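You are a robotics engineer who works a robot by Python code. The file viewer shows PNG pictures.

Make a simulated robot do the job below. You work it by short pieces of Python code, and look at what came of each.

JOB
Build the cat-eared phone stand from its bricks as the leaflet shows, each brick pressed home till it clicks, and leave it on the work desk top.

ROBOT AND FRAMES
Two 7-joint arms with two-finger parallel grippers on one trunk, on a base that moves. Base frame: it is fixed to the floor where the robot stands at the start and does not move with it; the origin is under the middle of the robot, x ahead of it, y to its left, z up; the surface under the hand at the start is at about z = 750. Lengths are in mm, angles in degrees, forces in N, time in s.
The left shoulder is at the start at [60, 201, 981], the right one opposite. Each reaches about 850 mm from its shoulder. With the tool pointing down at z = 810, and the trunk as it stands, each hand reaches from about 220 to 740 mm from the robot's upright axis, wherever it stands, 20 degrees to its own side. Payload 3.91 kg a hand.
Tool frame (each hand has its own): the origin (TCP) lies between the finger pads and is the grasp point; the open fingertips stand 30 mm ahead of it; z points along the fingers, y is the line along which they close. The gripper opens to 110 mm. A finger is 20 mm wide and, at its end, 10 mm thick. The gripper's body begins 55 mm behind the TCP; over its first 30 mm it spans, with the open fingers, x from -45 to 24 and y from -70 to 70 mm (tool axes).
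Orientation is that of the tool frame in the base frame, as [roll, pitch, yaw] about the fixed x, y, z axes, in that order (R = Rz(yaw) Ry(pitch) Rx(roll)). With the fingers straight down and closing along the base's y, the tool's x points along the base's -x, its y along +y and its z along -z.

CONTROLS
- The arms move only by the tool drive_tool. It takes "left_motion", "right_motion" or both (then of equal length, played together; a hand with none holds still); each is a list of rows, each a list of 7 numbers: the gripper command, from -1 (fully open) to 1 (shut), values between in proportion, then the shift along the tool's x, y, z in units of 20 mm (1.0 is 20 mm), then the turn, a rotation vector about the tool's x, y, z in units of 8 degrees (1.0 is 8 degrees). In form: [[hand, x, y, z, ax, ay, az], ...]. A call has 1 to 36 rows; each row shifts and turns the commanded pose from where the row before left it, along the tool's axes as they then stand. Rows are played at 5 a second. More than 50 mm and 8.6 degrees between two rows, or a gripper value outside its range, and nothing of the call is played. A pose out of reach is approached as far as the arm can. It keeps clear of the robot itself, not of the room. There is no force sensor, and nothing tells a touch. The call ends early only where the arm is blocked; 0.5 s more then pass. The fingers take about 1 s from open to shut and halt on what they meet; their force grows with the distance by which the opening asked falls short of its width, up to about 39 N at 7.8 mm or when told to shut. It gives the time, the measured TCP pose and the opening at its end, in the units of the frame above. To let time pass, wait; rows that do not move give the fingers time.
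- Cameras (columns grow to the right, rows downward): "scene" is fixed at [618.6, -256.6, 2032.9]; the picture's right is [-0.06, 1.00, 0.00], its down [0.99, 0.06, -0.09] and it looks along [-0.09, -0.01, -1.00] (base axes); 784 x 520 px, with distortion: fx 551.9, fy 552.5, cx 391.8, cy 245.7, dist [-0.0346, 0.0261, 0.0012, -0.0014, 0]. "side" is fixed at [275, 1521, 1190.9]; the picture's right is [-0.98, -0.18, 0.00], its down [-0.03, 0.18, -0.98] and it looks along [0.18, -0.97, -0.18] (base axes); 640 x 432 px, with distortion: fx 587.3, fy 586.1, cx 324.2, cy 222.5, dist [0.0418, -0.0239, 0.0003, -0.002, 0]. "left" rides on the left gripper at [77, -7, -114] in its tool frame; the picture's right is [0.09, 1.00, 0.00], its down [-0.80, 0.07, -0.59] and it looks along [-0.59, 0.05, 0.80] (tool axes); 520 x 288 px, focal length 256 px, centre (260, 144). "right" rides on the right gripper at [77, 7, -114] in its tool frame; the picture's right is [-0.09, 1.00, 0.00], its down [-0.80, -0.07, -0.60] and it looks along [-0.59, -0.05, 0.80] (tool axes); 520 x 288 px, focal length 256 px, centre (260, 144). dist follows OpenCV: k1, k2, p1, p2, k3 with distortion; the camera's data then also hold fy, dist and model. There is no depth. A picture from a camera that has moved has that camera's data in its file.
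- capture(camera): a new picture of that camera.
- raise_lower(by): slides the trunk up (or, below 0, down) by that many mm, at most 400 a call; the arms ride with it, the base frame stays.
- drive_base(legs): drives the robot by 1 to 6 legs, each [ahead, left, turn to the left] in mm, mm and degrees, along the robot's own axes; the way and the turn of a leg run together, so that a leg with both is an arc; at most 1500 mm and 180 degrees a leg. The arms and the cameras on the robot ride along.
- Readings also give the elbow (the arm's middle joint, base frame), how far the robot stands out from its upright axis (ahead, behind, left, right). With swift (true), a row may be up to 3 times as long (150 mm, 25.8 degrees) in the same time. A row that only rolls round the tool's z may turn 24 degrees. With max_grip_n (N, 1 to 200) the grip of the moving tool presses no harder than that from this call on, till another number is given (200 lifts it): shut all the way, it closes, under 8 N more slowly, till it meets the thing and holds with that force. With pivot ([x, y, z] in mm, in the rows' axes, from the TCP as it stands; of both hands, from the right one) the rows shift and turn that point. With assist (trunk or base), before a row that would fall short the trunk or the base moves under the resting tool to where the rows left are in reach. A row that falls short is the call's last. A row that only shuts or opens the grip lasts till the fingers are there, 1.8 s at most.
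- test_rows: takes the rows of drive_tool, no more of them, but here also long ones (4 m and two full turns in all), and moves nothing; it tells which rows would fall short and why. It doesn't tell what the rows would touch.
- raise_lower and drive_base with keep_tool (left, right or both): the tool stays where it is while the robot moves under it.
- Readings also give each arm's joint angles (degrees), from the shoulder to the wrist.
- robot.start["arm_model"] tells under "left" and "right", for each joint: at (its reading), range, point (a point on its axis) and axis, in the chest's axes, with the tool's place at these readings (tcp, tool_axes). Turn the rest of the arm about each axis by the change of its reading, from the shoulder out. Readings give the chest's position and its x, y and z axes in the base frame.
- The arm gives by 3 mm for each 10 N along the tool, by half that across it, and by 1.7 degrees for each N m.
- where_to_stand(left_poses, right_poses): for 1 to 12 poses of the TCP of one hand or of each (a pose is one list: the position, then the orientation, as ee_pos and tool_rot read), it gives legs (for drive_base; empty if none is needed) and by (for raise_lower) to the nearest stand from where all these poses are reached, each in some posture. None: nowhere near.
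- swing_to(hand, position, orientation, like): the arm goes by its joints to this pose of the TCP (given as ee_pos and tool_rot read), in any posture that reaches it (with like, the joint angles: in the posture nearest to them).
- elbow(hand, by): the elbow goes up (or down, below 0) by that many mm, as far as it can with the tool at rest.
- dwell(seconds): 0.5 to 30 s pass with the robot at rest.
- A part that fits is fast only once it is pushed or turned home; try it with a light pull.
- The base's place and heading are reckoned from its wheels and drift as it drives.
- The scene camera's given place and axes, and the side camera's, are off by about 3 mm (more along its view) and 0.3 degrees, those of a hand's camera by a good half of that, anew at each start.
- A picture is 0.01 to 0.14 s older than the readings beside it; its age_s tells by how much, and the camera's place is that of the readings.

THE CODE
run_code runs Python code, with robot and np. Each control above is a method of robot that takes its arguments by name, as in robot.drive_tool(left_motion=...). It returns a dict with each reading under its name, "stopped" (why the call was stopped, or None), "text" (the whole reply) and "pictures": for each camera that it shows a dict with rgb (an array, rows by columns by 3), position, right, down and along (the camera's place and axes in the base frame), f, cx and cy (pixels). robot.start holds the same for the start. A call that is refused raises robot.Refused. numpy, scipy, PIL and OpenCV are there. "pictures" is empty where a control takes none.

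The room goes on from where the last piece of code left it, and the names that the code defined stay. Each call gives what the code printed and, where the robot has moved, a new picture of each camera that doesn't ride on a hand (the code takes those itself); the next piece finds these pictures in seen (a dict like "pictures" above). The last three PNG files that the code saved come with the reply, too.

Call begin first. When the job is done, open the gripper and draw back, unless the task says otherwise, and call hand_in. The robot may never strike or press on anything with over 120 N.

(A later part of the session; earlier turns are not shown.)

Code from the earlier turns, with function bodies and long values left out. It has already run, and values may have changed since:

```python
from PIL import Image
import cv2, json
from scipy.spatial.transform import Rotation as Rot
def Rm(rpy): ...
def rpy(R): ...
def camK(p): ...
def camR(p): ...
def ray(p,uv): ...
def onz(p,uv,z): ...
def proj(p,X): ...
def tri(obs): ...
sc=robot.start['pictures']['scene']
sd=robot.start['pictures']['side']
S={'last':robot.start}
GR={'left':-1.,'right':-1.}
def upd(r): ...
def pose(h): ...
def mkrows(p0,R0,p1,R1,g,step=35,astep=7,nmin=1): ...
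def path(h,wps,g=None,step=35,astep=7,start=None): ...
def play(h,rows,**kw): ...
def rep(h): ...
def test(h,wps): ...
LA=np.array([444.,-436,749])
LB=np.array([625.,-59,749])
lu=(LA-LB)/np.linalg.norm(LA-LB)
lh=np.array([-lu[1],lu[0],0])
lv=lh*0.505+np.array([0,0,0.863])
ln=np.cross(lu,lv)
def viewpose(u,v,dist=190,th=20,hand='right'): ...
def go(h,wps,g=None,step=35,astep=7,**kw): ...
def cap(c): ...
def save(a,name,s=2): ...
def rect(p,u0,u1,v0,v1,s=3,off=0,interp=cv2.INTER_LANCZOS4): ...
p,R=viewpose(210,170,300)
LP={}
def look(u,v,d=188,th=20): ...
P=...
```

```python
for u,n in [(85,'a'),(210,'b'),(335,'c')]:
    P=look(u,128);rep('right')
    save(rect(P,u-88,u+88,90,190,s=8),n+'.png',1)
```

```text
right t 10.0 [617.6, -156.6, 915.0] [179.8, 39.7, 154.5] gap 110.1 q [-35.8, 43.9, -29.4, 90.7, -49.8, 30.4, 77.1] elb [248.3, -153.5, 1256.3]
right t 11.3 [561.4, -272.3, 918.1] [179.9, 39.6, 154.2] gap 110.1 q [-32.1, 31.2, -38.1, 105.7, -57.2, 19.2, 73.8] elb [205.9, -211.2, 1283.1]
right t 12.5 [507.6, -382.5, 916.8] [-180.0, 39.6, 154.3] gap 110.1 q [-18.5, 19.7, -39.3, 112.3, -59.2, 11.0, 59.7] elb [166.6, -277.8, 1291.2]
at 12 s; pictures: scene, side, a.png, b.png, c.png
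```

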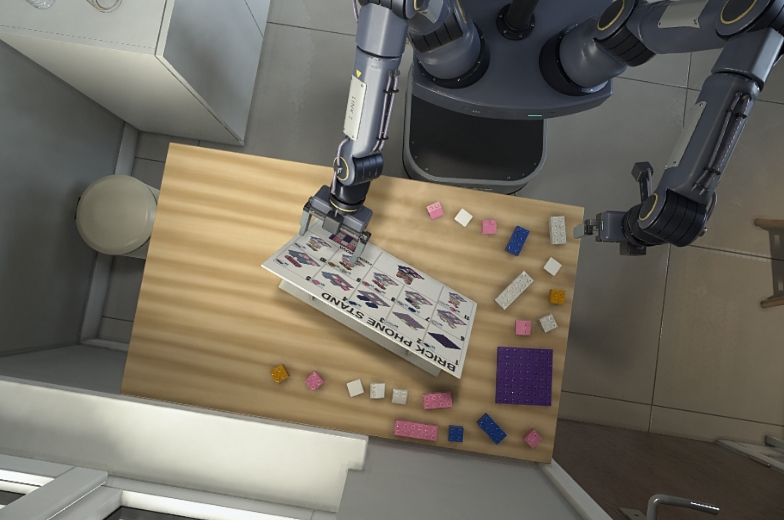

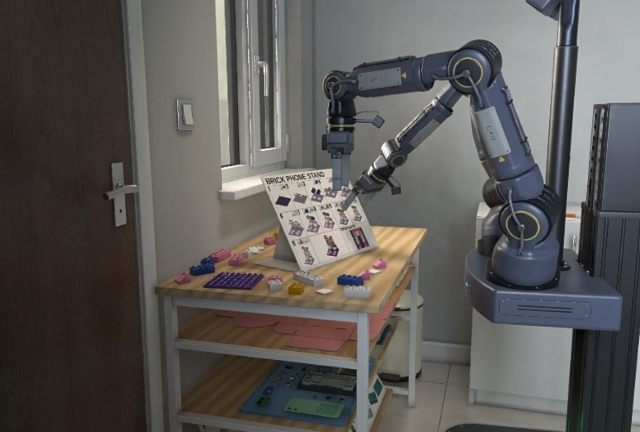

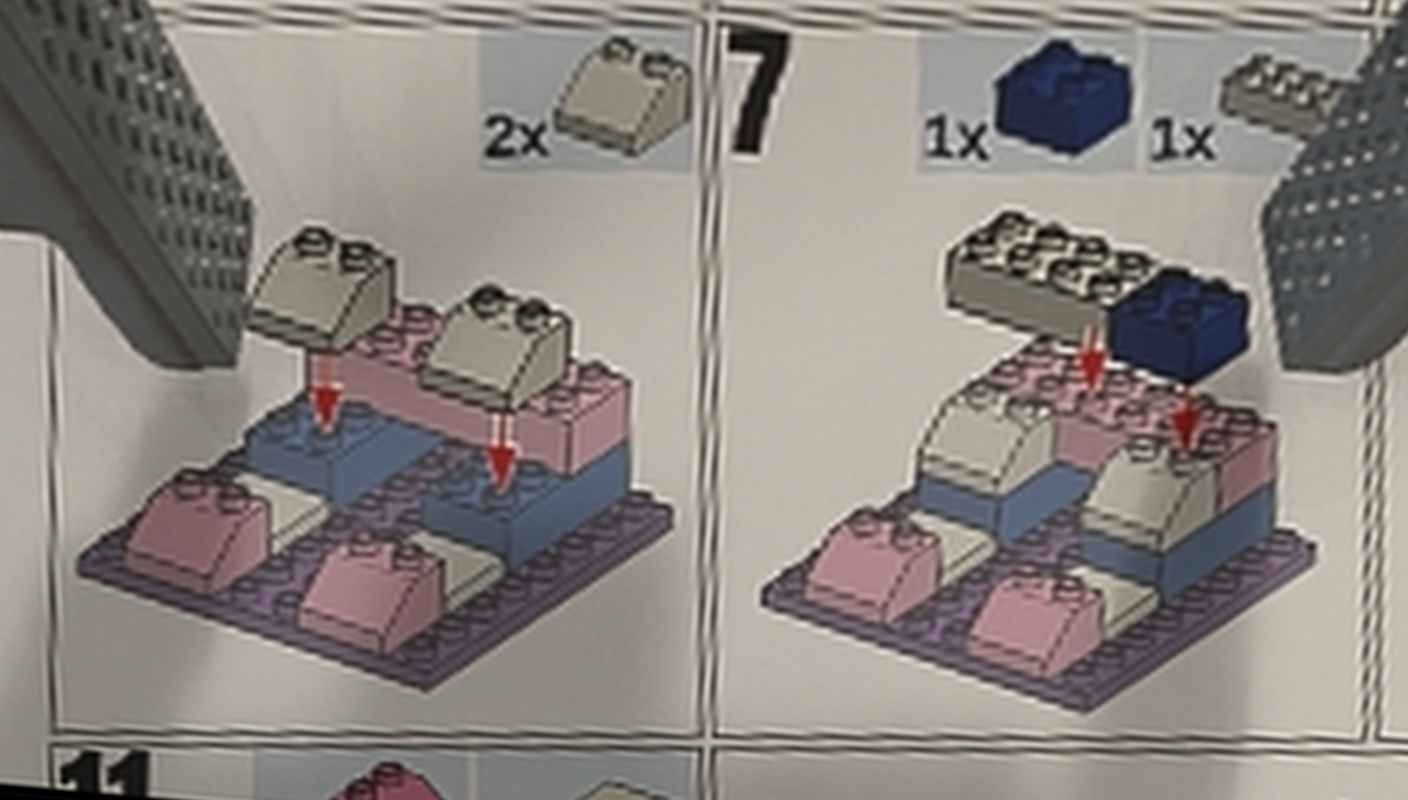

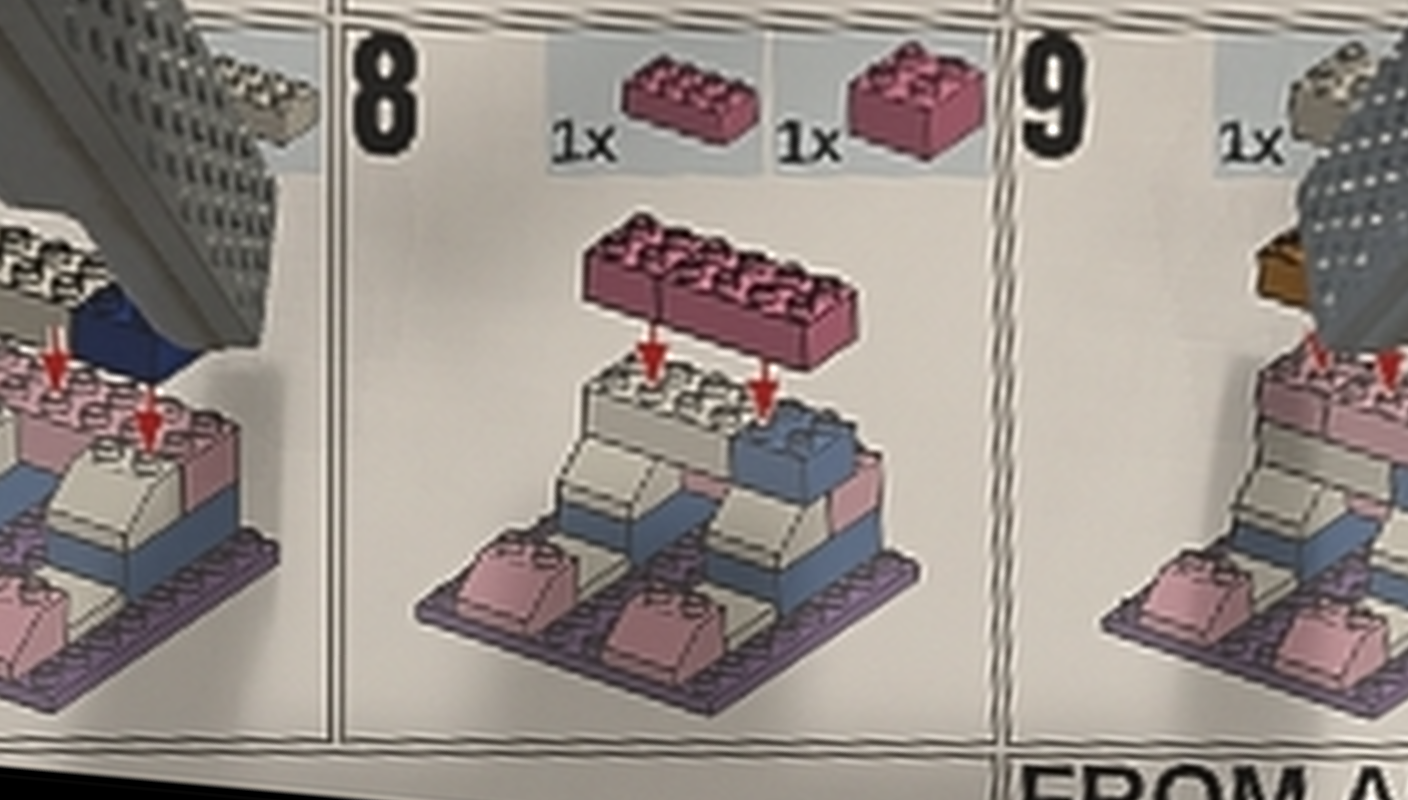

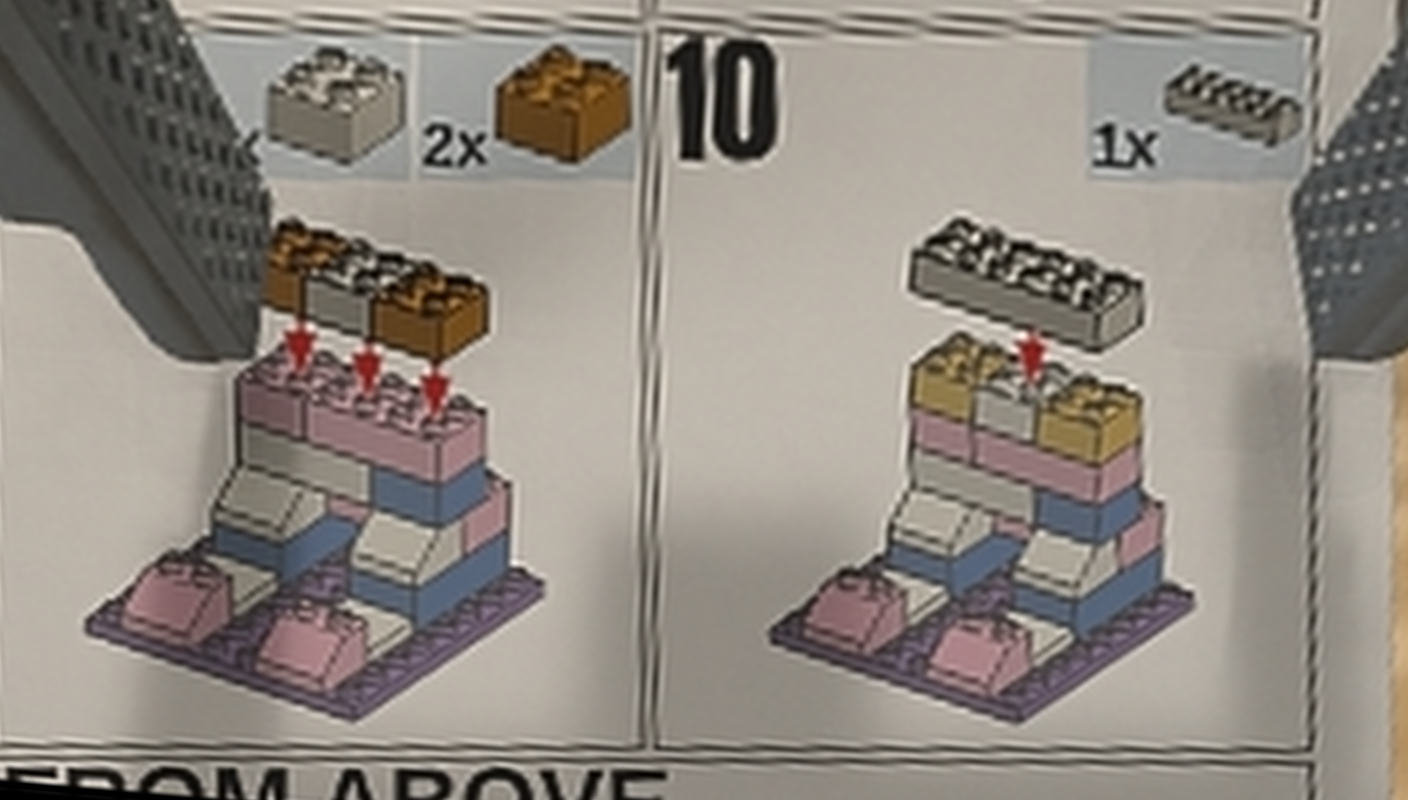

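```python
for u,n in [(335,'a'),(175,'b'),(60,'c')]:
    P=look(u,45);rep('right')
    save(rect(P,u-88,u+88,0,100,s=8),n+'.png',1)
```

```text
right t 13.5 [470.2, -365.4, 845.0] [-179.9, 39.7, 154.3] gap 110.1 q [-37.5, 47.1, -73.0, 123.2, -54.4, -22.0, 72.3] elb [258.5, -137.7, 1248.5]
right t 15.4 [537.5, -217.4, 843.3] [-179.9, 39.6, 154.2] gap 110.1 q [-49.2, 53.3, -57.3, 112.6, -43.1, 0.7, 80.5] elb [233.7, -80.2, 1241.2]
right t 16.6 [589.4, -116.2, 843.5] [-179.7, 39.5, 154.9] gap 110.1 q [-48.8, 58.2, -44.1, 96.3, -38.6, 17.9, 82.4] elb [245.5, -61.8, 1222.2]
at 17 s; pictures: scene, side, a.png, b.png, c.png
```

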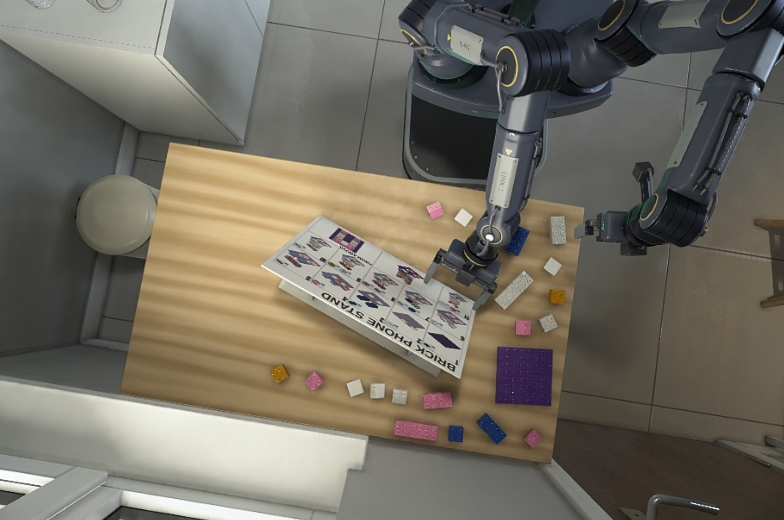

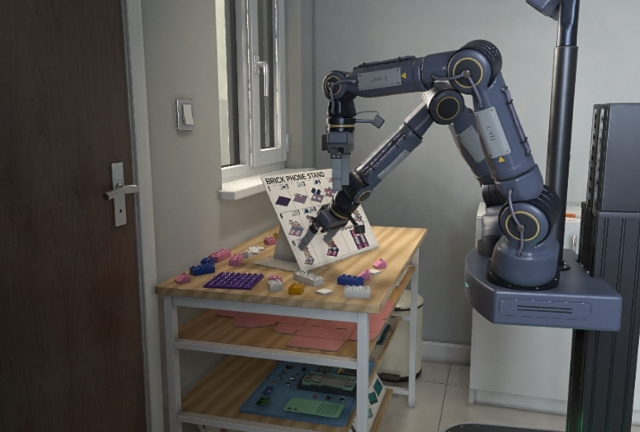

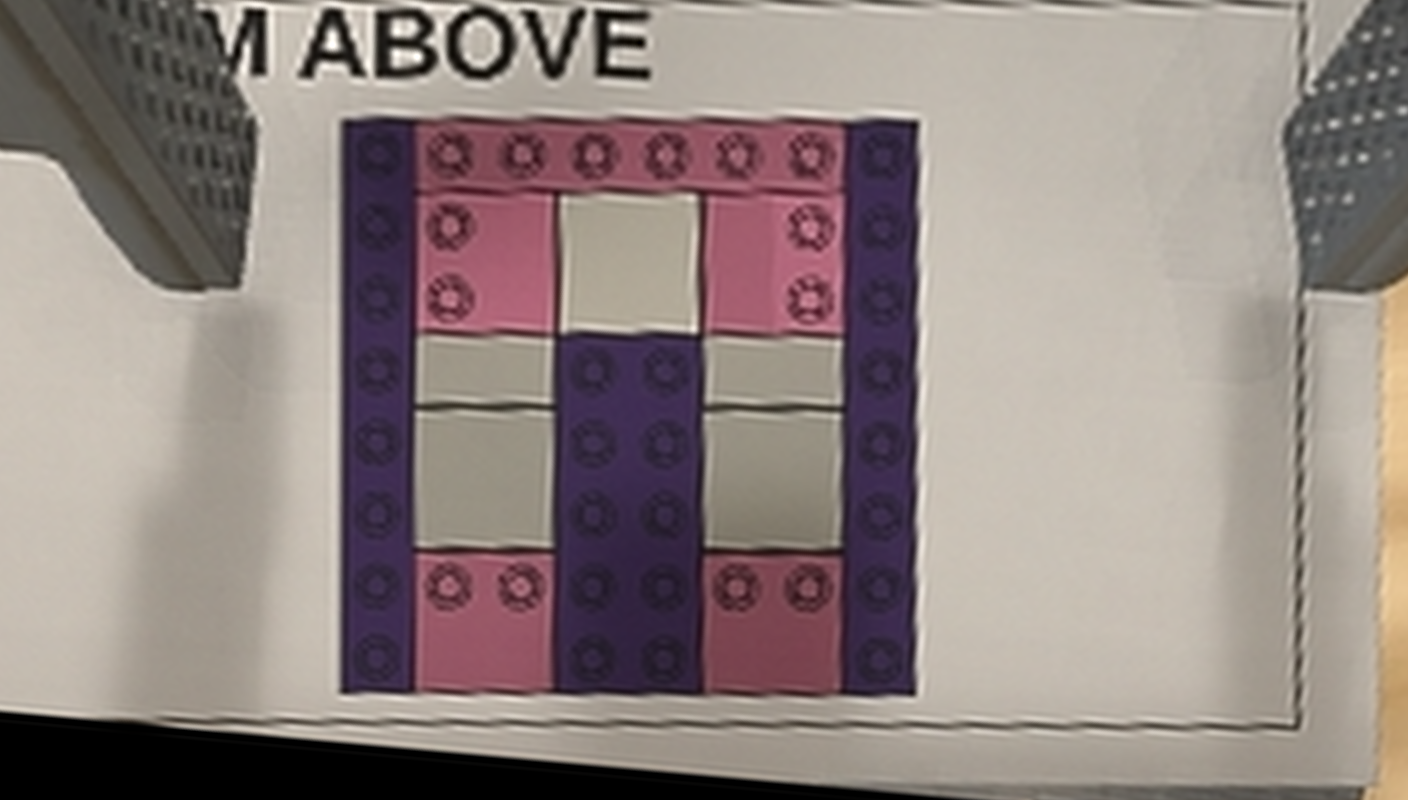

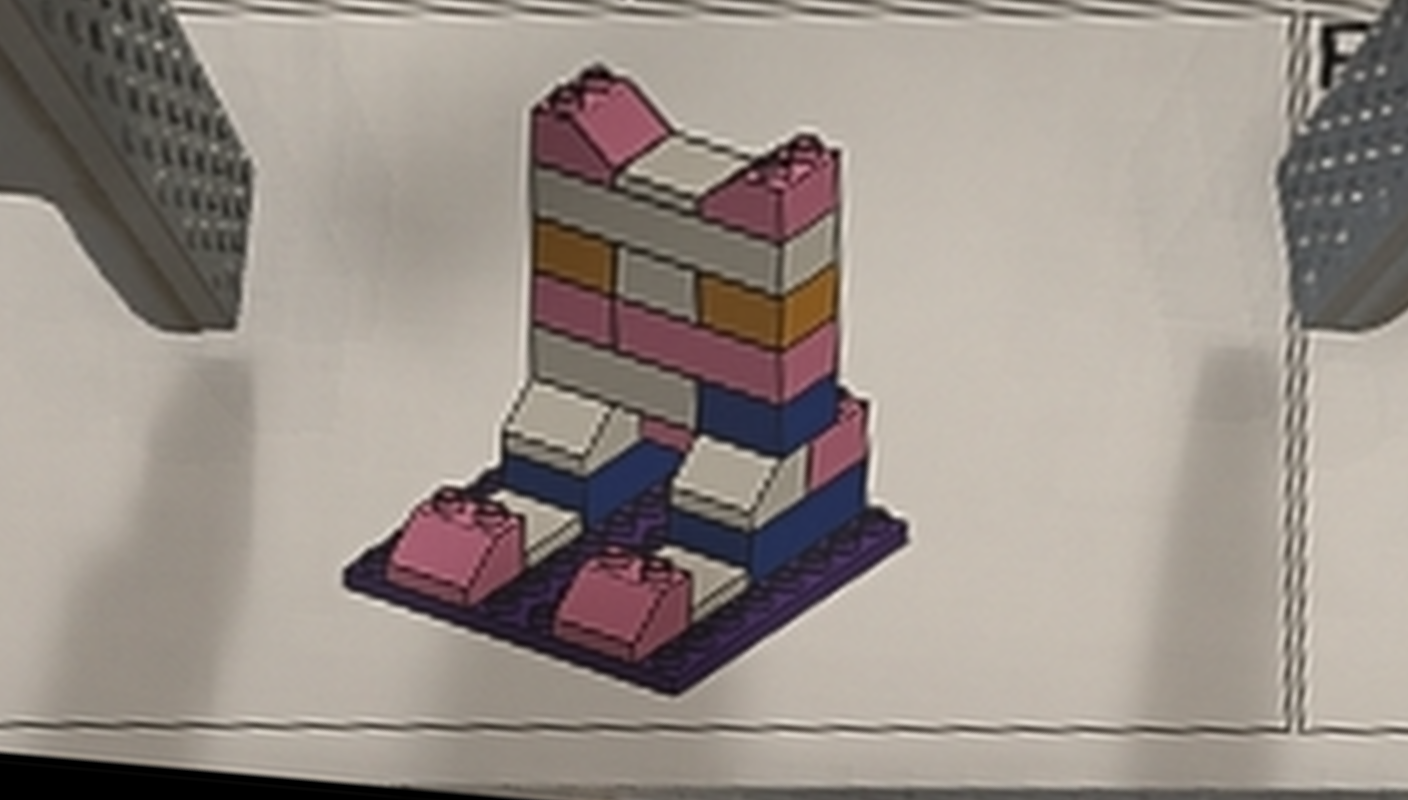

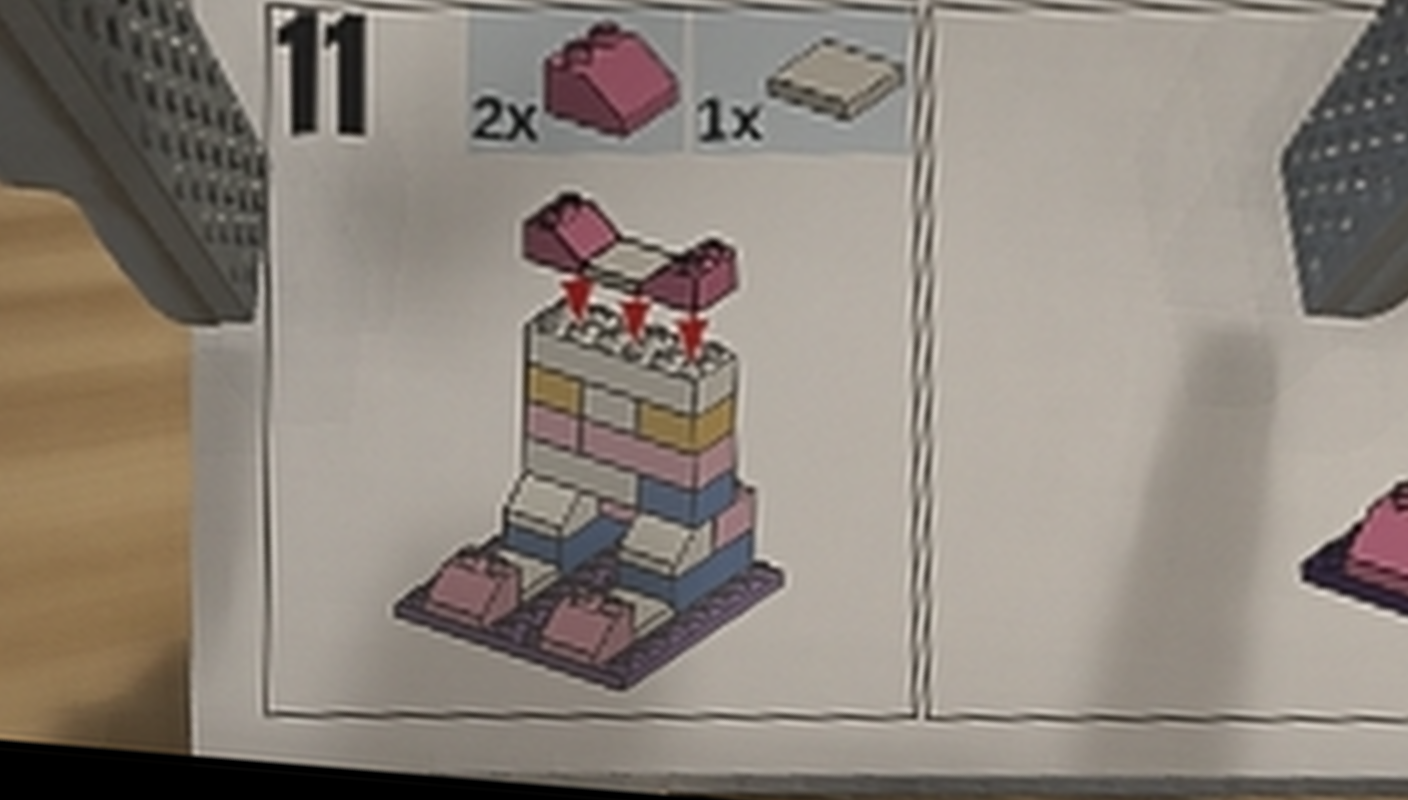

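```python
def Rdown(yaw,tilt=0):
    # yaw: direction in which the camera looks (tool -x), tilt: fingers leaned toward that direction
    return Rot.from_euler('z',yaw,degrees=True).as_matrix()@Rot.from_euler('y',-tilt,degrees=True).as_matrix()@np.diag([-1.,1,-1])
p,R=pose('right')
go('right',[(p+ln*70,R),([450,-260,1020],Rdown(0))]);rep('right')
print(test('left',[([420,350,1150],Rdown(70,25))]))
go('left',[([420,350,1150],Rdown(70,25))]);rep('left')
P1=cap('left');save(P1['rgb'][::-1,::-1],'a.png',2.5)
go('left',[([450,350,1150],Rdown(30,25))]);rep('left')
P2=cap('left');save(P2['rgb'][::-1,::-1],'b.png',2.5)
```

```text
right t 18.9 [450.2, -262.1, 1017.3] [179.6, 0.3, -179.8] gap 110.1 q [-21.7, 15.5, -22.5, 89.9, -14.3, 75.8, 3.3] elb [142.1, -279.7, 1295.5]
every row is in reach
left t 22.2 [416.6, 349.2, 1152.8] [-179.7, 25.2, -109.8] gap 109.7 q [-24.9, 3.3, -15.4, 82.9, -43.6, 91.0, 76.2] elb [79.2, 309.3, 1300.6]
left t 23.8 [451.6, 350.2, 1148.6] [-180.0, 24.6, -150.0] gap 109.7 q [-20.4, 1.0, -16.8, 83.1, -32.7, 75.8, 32.2] elb [63.5, 316.4, 1297.8]
at 24 s; pictures: scene, side, a.png, b.png
```

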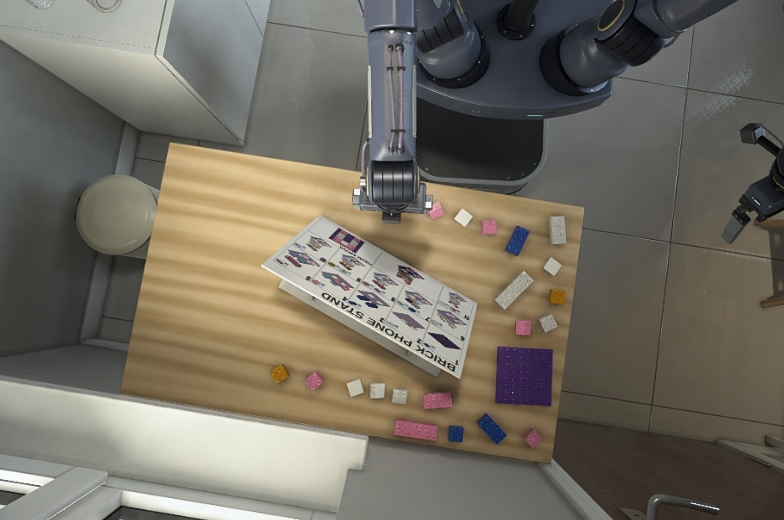

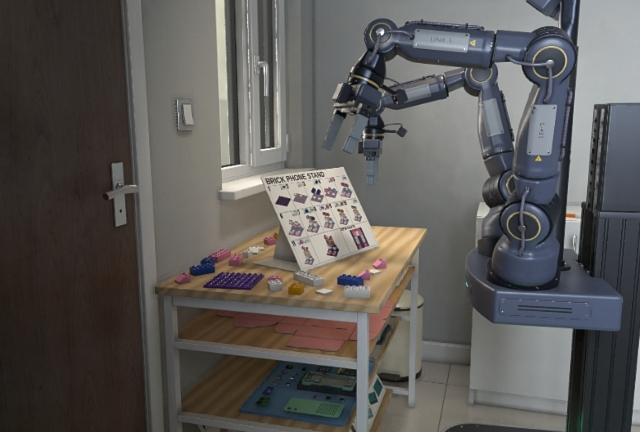

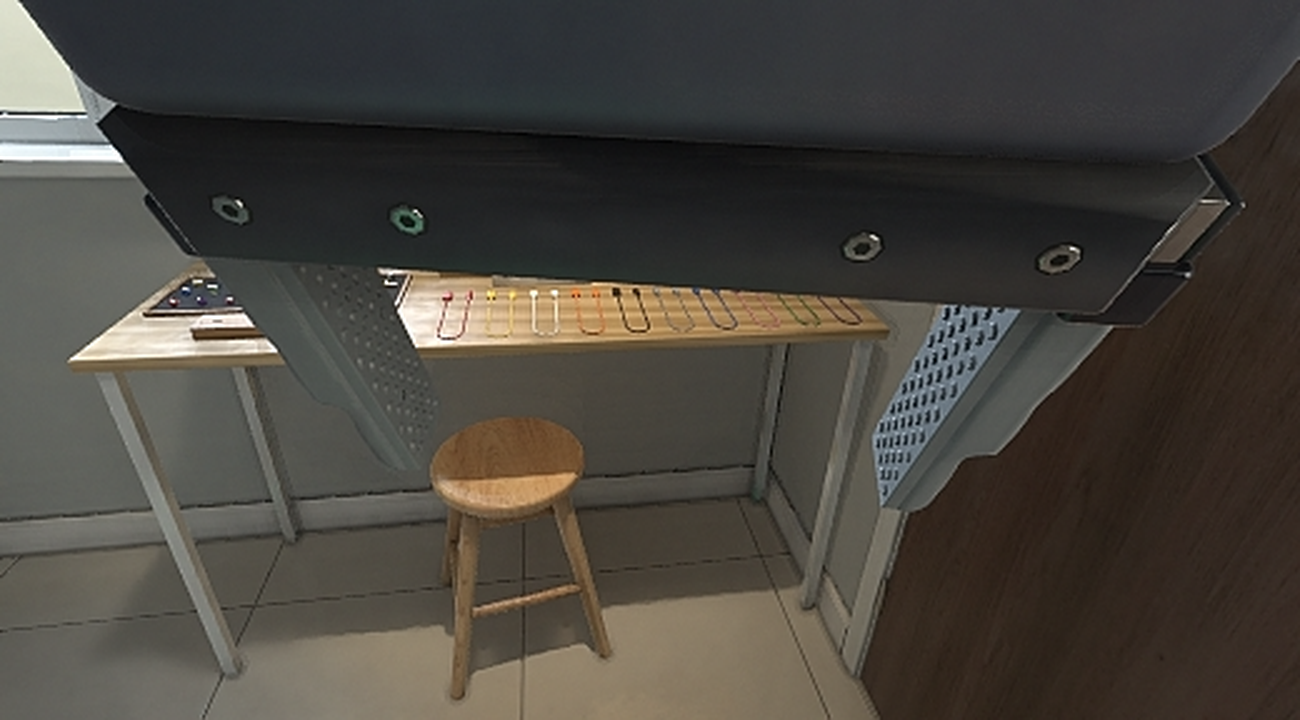

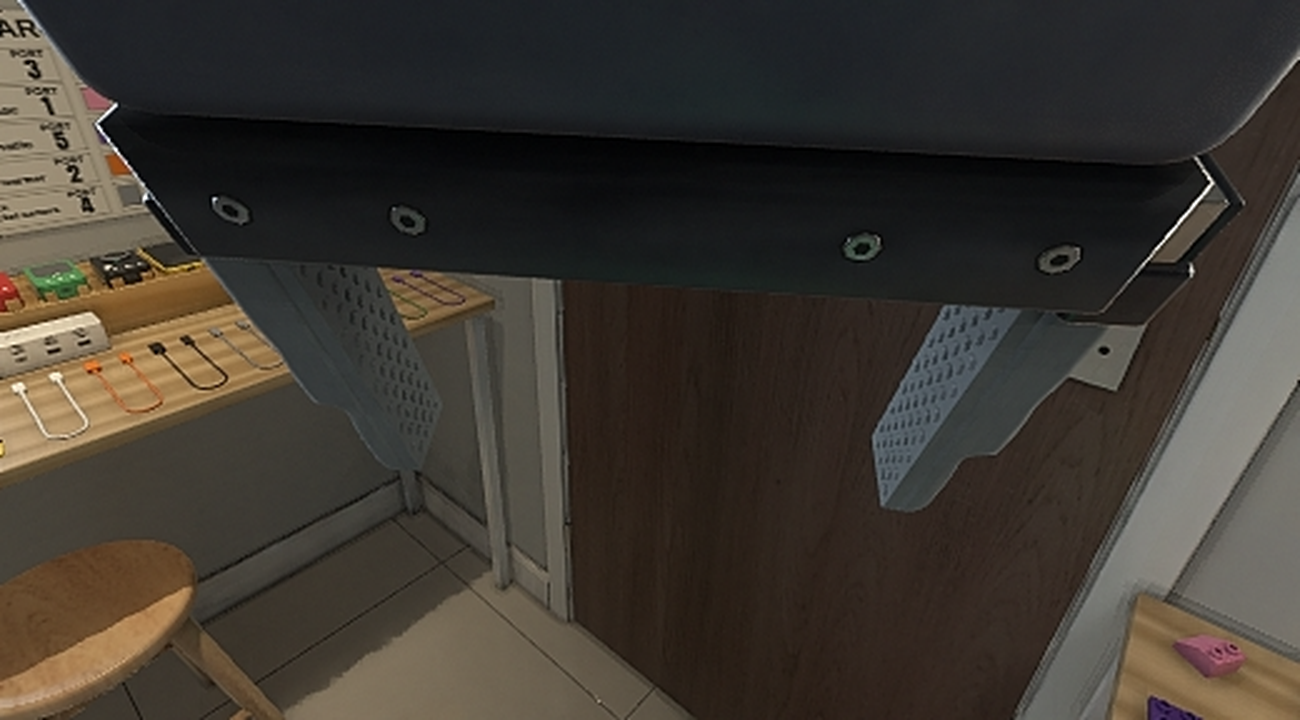

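```python
def fl(uv,s=2.5): return [(519.5-(u/s-0.5)-0.5,287.5-(v/s-0.5)-0.5) for u,v in uv]
print('stool legs, desk legs',onz(P1,fl([(457,697),(604,657),(230,675),(808,607),(860,680)]),0))
print('desk2 top',onz(P1,fl([(70,362),(888,330)]),750))
print('stool seat',onz(P1,fl([(507,510),(432,465),(582,455)]),450))
print('scene stool',onz(sc,[(765,303),(755,223)],0))
print('door',onz(P2,fl([(570,620),(690,718)]),0),onz(sc,[(560,420),(720,441)],0))
print('sill',tri([(sc,(369,437)),(sd,(236,193))]))
print('handle',tri([(sc,(655,500)),(sd,(135,188))]),tri([(sc,(718,508)),(sd,(106,195))]))
print('cabinet',onz(sc,[(245,145),(268,25)],0))
D0=np.array([389.,184]);du=np.array([0.9954,-0.096]);dw=np.array([-0.096,-0.9954])
def dk(X): X=np.array(X)[...,:2]-D0; return np.stack([X@du,X@dw],-1)
BR={'ps1':(434,210),'t1':(463,217),'ps2':(489,227),'b24a':(517,240),'w24':(557,230),'t2':(552,266),'w26':(514,290),'o1':(557,296),'w22':(548,323),'ps3':(523,327),'ps4':(533,437),'b24b':(491,428),'b22':(455,433),'p26':(415,430),'p24':(437,400),'ws1':(400,396),'ws2':(377,390),'t3':(355,388),'p22':(314,380),'o2':(279,373)}
B0={k:onz(sc,v,756 if k[0]=='t' else 765) for k,v in BR.items()}
for k,v in B0.items(): print(k,v,dk(v))
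save(seen['scene']['rgb'][0:260,380:640],'a.png',4)
```

```text
stool legs, desk legs [[ 272.46 1098.81    0.  ]
 [ 576.56 1118.53    0.  ]
 [-170.72 1255.79    0.  ]
 [1071.89 1136.45    0.  ]
 [1090.03  938.72    0.  ]]
desk2 top [[-182.49 1217.49  750.  ]
 [1070.54 1092.02  750.  ]]
stool seat [[ 400.4  1115.35  450.  ]
 [ 272.79 1271.28  450.  ]
 [ 554.67 1242.34  450.  ]]
scene stool [[ 571.84 1128.95    0.  ]
 [ 274.95 1091.41    0.  ]]
door [[1080.36  946.72    0.  ]
 [1045.25  609.04    0.  ]] [[1036.98  378.46    0.  ]
 [1079.68  964.73    0.  ]]
sill (array([ 896.41, -284.08,  941.97]), [array([0. , 0.2]), array([0.1, 0. ])])
handle (array([ 961.42,  238.53, 1018.52]), [array([1.1, 1.9]), array([1.4, 0.6])]) (array([ 968.84,  353.09, 1017.01]), [array([1. , 1.5]), array([1.2, 0.6])])
cabinet [[  94.32 -841.41    0.  ]
 [-382.58 -793.27   -0.  ]]
ps1 [ 419.66 -170.19  765.  ] [ 64.53 349.62]
t1 [ 430.67 -101.04  756.  ] [ 68.84 279.73]
ps2 [451.7  -40.78 765.  ] [ 83.99 217.73]
b24a [478.03  25.4  765.  ] [103.85 149.32]
w24 [449.18 117.66 765.  ] [66.27 60.26]
t2 [532.74 111.34 756.  ] [150.06  58.53]
w26 [593.55  23.01 765.  ] [219.06 140.61]
o1 [601.5  122.64 765.  ] [217.42  40.67]
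w22 [664.11 104.07 765.  ] [281.52  53.15]
ps3 [676.43  47.07 765.  ] [299.25 108.71]
ps4 [920.31  79.85 765.  ] [538.87  52.66]
b24b [905.7  -15.76 765.  ] [533.5  149.24]
b22 [921.21 -96.23 765.  ] [556.67 227.85]
p26 [ 919.72 -186.42  765.  ] [563.84 317.77]
p24 [ 850.74 -140.59  765.  ] [490.78 278.77]
ws1 [ 846.69 -224.49  765.  ] [494.8  362.67]
ws2 [ 836.42 -277.12  765.  ] [489.63 416.05]
t3 [ 836.45 -327.5   756.  ] [494.49 466.19]
p22 [ 822.68 -420.72  765.  ] [489.74 560.3 ]
o2 [ 811.89 -500.99  765.  ] [486.71 641.24]
at 24 s; pictures: a.png
```

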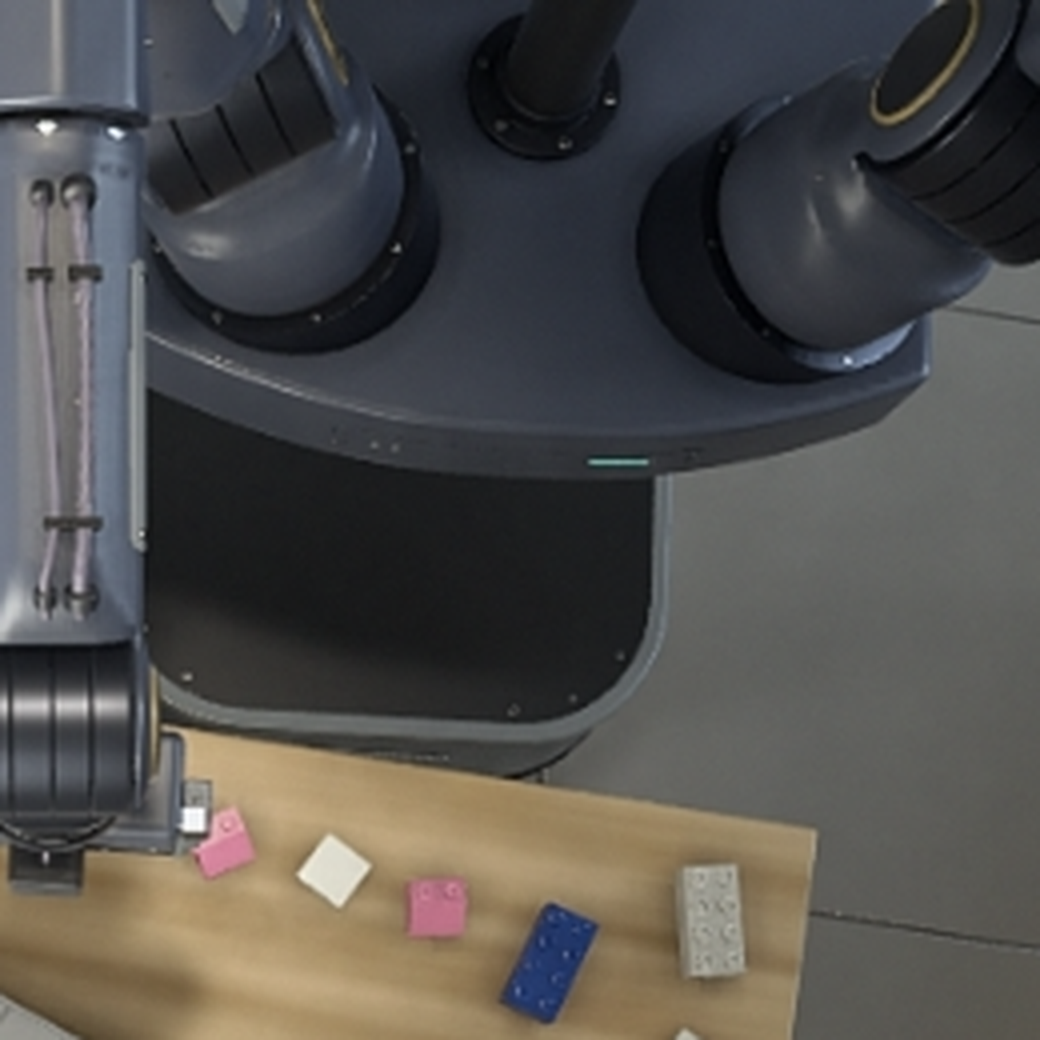

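```python
go('left',[([470,100,1000],Rdown(0)),([490,30,830],Rdown(0))]);rep('left')
robot.dwell(seconds=0.5)
V=[]
def shot(h):
    r=upd(robot.capture(camera=h));P=r['pictures'][h];P['tp'],P['tR']=pose(h);P['hand']=h;return P
P=shot('left');V.append(P);rep('left');save(P['rgb'][:200],'a.png',3)
go('left',[([560,60,830],Rdown(0))]);robot.dwell(seconds=0.5)
P=shot('left');V.append(P);rep('left');save(P['rgb'][:200],'b.png',3)
go('left',[([640,70,830],Rdown(0))]);robot.dwell(seconds=0.5)
P=shot('left');V.append(P);rep('left');save(P['rgb'][:200],'c.png',3)
print(robot.capture(camera='left')['text'])
```

```text
left t 27.9 [487.9, 30.6, 830.5] [179.8, 0.1, -179.7] gap 109.7 q [-26.6, 48.4, -5.8, 89.2, -18.3, 51.8, 35.2] elb [288.0, 175.1, 1232.3]
left t 27.9 [487.9, 30.6, 830.5] [179.8, 0.1, -179.7] gap 109.7 q [-26.6, 48.4, -5.8, 89.2, -18.3, 51.8, 35.2] elb [288.0, 175.1, 1232.3]
left t 29.5 [564.6, 59.5, 831.1] [180.0, 0.1, 179.7] gap 109.7 q [-19.8, 55.0, -5.1, 72.8, -17.6, 59.4, 26.2] elb [317.2, 180.5, 1194.4]
left t 31.0 [638.1, 71.9, 828.2] [180.0, 0.1, 179.7] gap 109.7 q [-15.4, 66.1, -4.4, 48.7, -16.5, 70.7, 19.3] elb [356.1, 173.3, 1138.9]
taken
at 31 s; pictures: scene, side, a.png, b.png, c.png
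```

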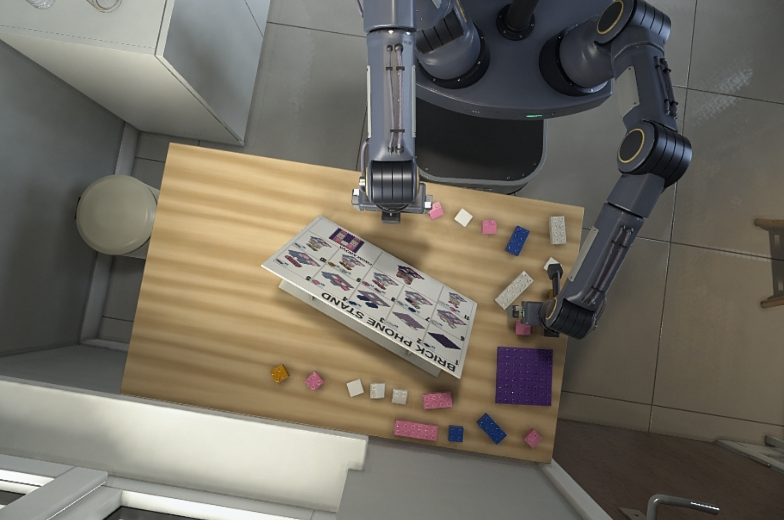

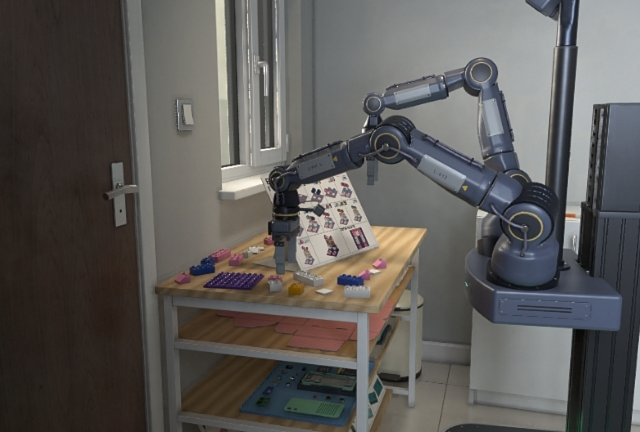

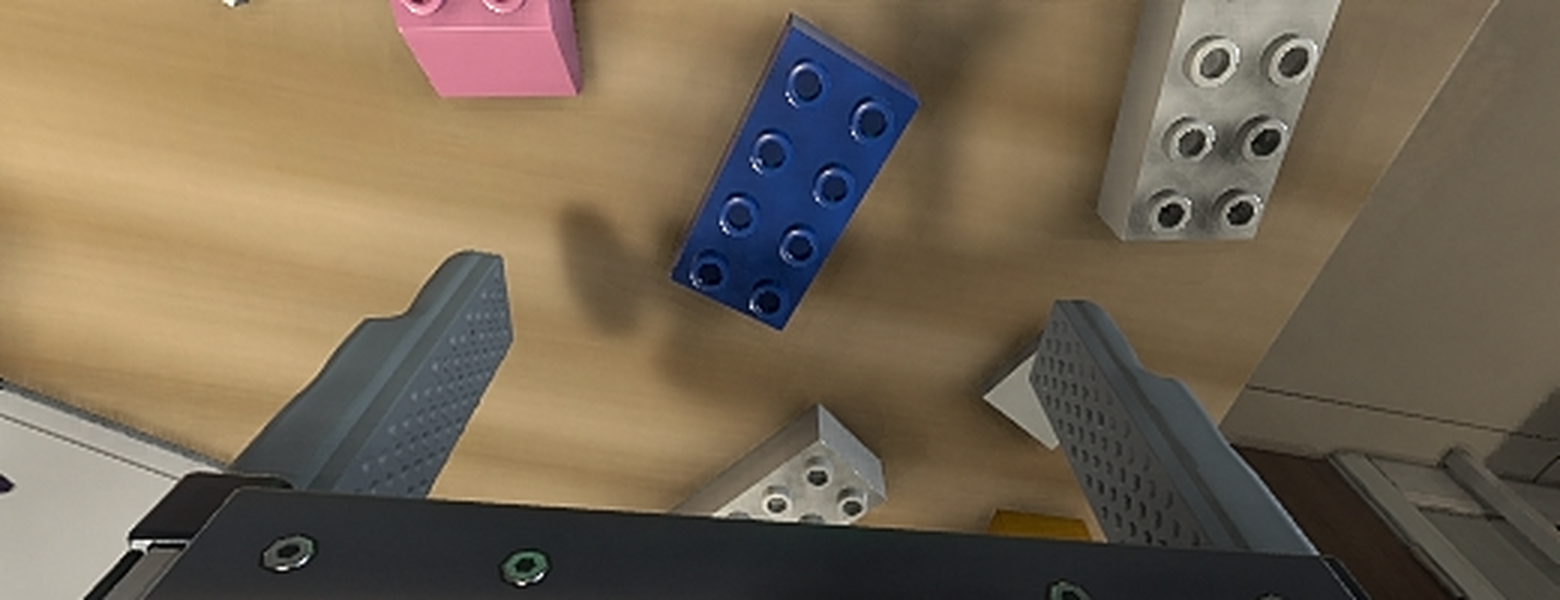

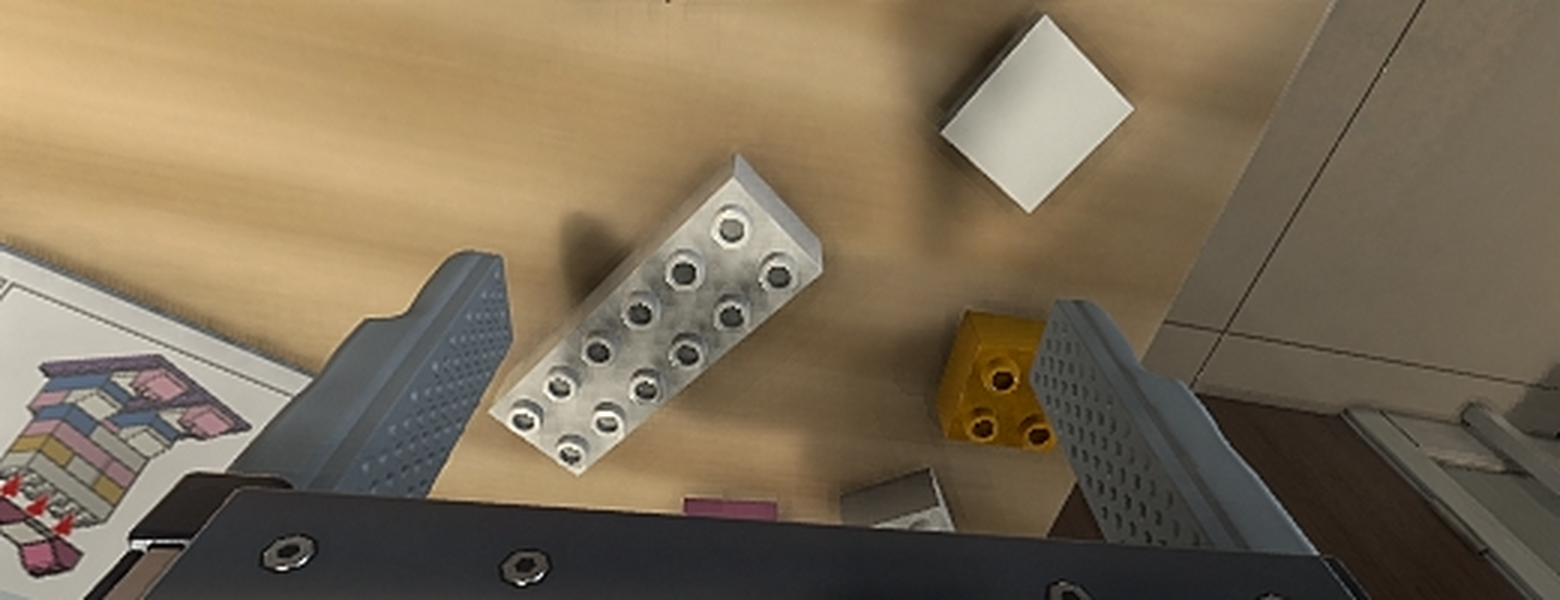

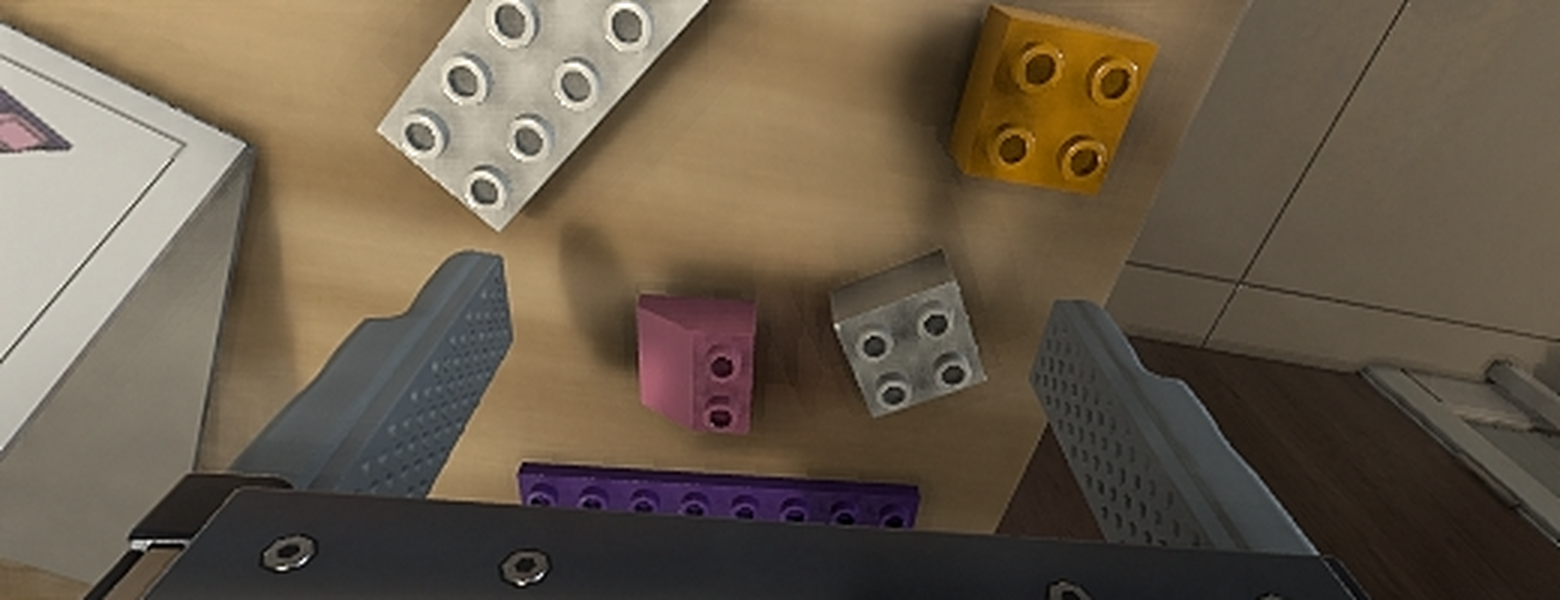

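```python
def dw_(s=0.5): return upd(robot.dwell(seconds=s))
for i in range(3):
    r=dw_();rep('left');P=cap('left');print(P['position'],P['along'].round(4).tolist())
print(r['text'])
for i in range(3):
    r=play('left',[[-1,0,0,0,0,0,0]]);rep('left')
for i in range(2):
    r=play('left',[[-1,1,0,0,0,0,0]]*2);rep('left');dw_();rep('left')
for i in range(4):
    r=play('left',[[-1,0.025,0,0,0,0,0]]);rep('left')
print(r['text'])
```

```text
left t 32.0 [638.1, 72.0, 828.1] [180.0, 0.2, 179.7] gap 109.7 q [-15.4, 66.1, -4.4, 48.9, -16.6, 70.5, 19.3] elb [358.5, 169.6, 1137.5]
[560.8  66.  942.8] [0.5931, 0.0513, -0.8035]
left t 32.5 [638.1, 72.0, 828.1] [180.0, 0.2, 179.7] gap 109.7 q [-15.4, 66.1, -4.4, 48.9, -16.6, 70.5, 19.3] elb [358.5, 169.6, 1137.5]
[560.8  66.  942.8] [0.5931, 0.0513, -0.8036]
left t 33.0 [638.1, 72.0, 828.0] [180.0, 0.2, 179.7] gap 109.7 q [-15.4, 66.1, -4.4, 48.9, -16.6, 70.5, 19.3] elb [358.5, 169.6, 1137.5]
[560.8  66.  942.8] [0.593, 0.0513, -0.8036]
time: 33.0
left_ee_pos: [638.1, 72.0, 828.0]
left_tool_rot: [180.0, 0.2, 179.7]
left_finger_gap: 109.7
left_joint angles: [-15.4, 66.1, -4.4, 48.9, -16.6, 70.5, 19.3]
left_elbow: [358.5, 169.6, 1137.5]
right_ee_pos: [449.1, -261.7, 1017.4]
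right_tool_rot: [179.8, 0.4, -180.0]
right_finger_gap: 110.1
right_joint angles: [-22.0, 15.3, -22.5, 90.0, -14.5, 75.9, 3.7]
right_elbow: [143.7, -279.8, 1297.9]
trunk travel left (down, up): [-425.0, 165.0]
robot x, y, heading: [-1.8, -2.1, 0.1]
stands out: [685.0, 287.0, 288.0, 341.0]
chest position: [1.8, -0.1, 981.8]
chest axes: [[1.0, 0.0, -0.0024], [0.0, 1.0, 0.0005], [0.0024, -0.0005, 1.0]]
left t 33.3 [638.1, 72.0, 828.1] [180.0, 0.2, 179.7] gap 109.7 q [-15.4, 66.1, -4.4, 48.9, -16.6, 70.5, 19.3] elb [358.5, 169.6, 1137.5]
left t 33.6 [638.1, 72.0, 828.0] [180.0, 0.2, 179.7] gap 109.7 q [-15.4, 66.1, -4.4, 48.9, -16.6, 70.5, 19.3] elb [358.5, 169.6, 1137.5]
left t 33.9 [638.1, 72.0, 828.0] [180.0, 0.2, 179.7] gap 109.7 q [-15.4, 66.1, -4.4, 48.9, -16.6, 70.5, 19.3] elb [358.5, 169.6, 1137.5]
left t 34.8 [597.5, 72.1, 827.3] [179.8, 0.2, 179.6] gap 109.7 q [-17.2, 59.2, -5.1, 63.5, -17.1, 63.2, 22.5] elb [339.9, 179.3, 1176.1]
left t 35.3 [597.5, 72.2, 827.2] [179.8, 0.1, 179.6] gap 109.7 q [-17.2, 59.3, -5.1, 63.4, -17.1, 63.4, 22.4] elb [336.8, 178.8, 1171.1]
left t 36.1 [557.2, 71.6, 828.0] [179.7, 0.2, 179.6] gap 109.7 q [-19.2, 53.5, -5.8, 75.3, -17.7, 57.8, 25.5] elb [315.8, 187.5, 1201.7]
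left t 36.6 [557.3, 71.5, 827.9] [179.8, 0.1, 179.6] gap 109.7 q [-19.2, 53.6, -5.7, 75.2, -17.6, 57.9, 25.4] elb [315.8, 187.5, 1201.7]
left t 37.1 [556.9, 72.2, 827.7] [179.8, 0.1, 179.6] gap 109.7 q [-19.2, 53.5, -5.7, 75.6, -17.6, 57.6, 25.5] elb [318.5, 187.3, 1200.2]
left t 37.4 [556.9, 72.2, 827.9] [179.8, 0.1, 179.6] gap 109.7 q [-19.2, 53.5, -5.8, 75.6, -17.6, 57.7, 25.5] elb [318.4, 186.0, 1197.8]
left t 37.7 [556.8, 71.8, 828.1] [179.8, 0.1, 179.6] gap 109.7 q [-19.2, 53.5, -5.7, 75.6, -17.6, 57.7, 25.5] elb [316.9, 185.1, 1202.3]
left t 38.0 [556.8, 71.8, 828.1] [179.8, 0.1, 179.6] gap 109.7 q [-19.2, 53.5, -5.7, 75.6, -17.6, 57.7, 25.5] elb [317.0, 184.9, 1200.9]
time: 38.0
left_ee_pos: [556.8, 71.8, 828.1]
left_tool_rot: [179.8, 0.1, 179.6]
left_finger_gap: 109.7
left_joint angles: [-19.2, 53.5, -5.7, 75.6, -17.6, 57.7, 25.5]
left_elbow: [317.0, 184.9, 1200.9]
right_ee_pos: [449.1, -261.6, 1017.4]
right_tool_rot: [179.8, 0.4, -180.0]
right_finger_gap: 110.1
right_joint angles: [-22.0, 15.4, -22.5, 89.9, -14.5, 75.9, 3.7]
right_elbow: [142.9, -281.7, 1298.2]
left joints allow a turn about the tool's z of: [220.0, -190.0]
trunk travel left (down, up): [-425.0, 165.0]
robot x, y, heading: [-1.8, -2.1, 0.1]
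stands out: [610.0, 287.0, 291.0, 341.0]
chest position: [1.6, -0.1, 981.8]
chest axes: [[1.0, 0.0, -0.0022], [0.0, 1.0, 0.0005], [0.0022, -0.0005, 1.0]]
at 38 s; pictures: scene, side
```

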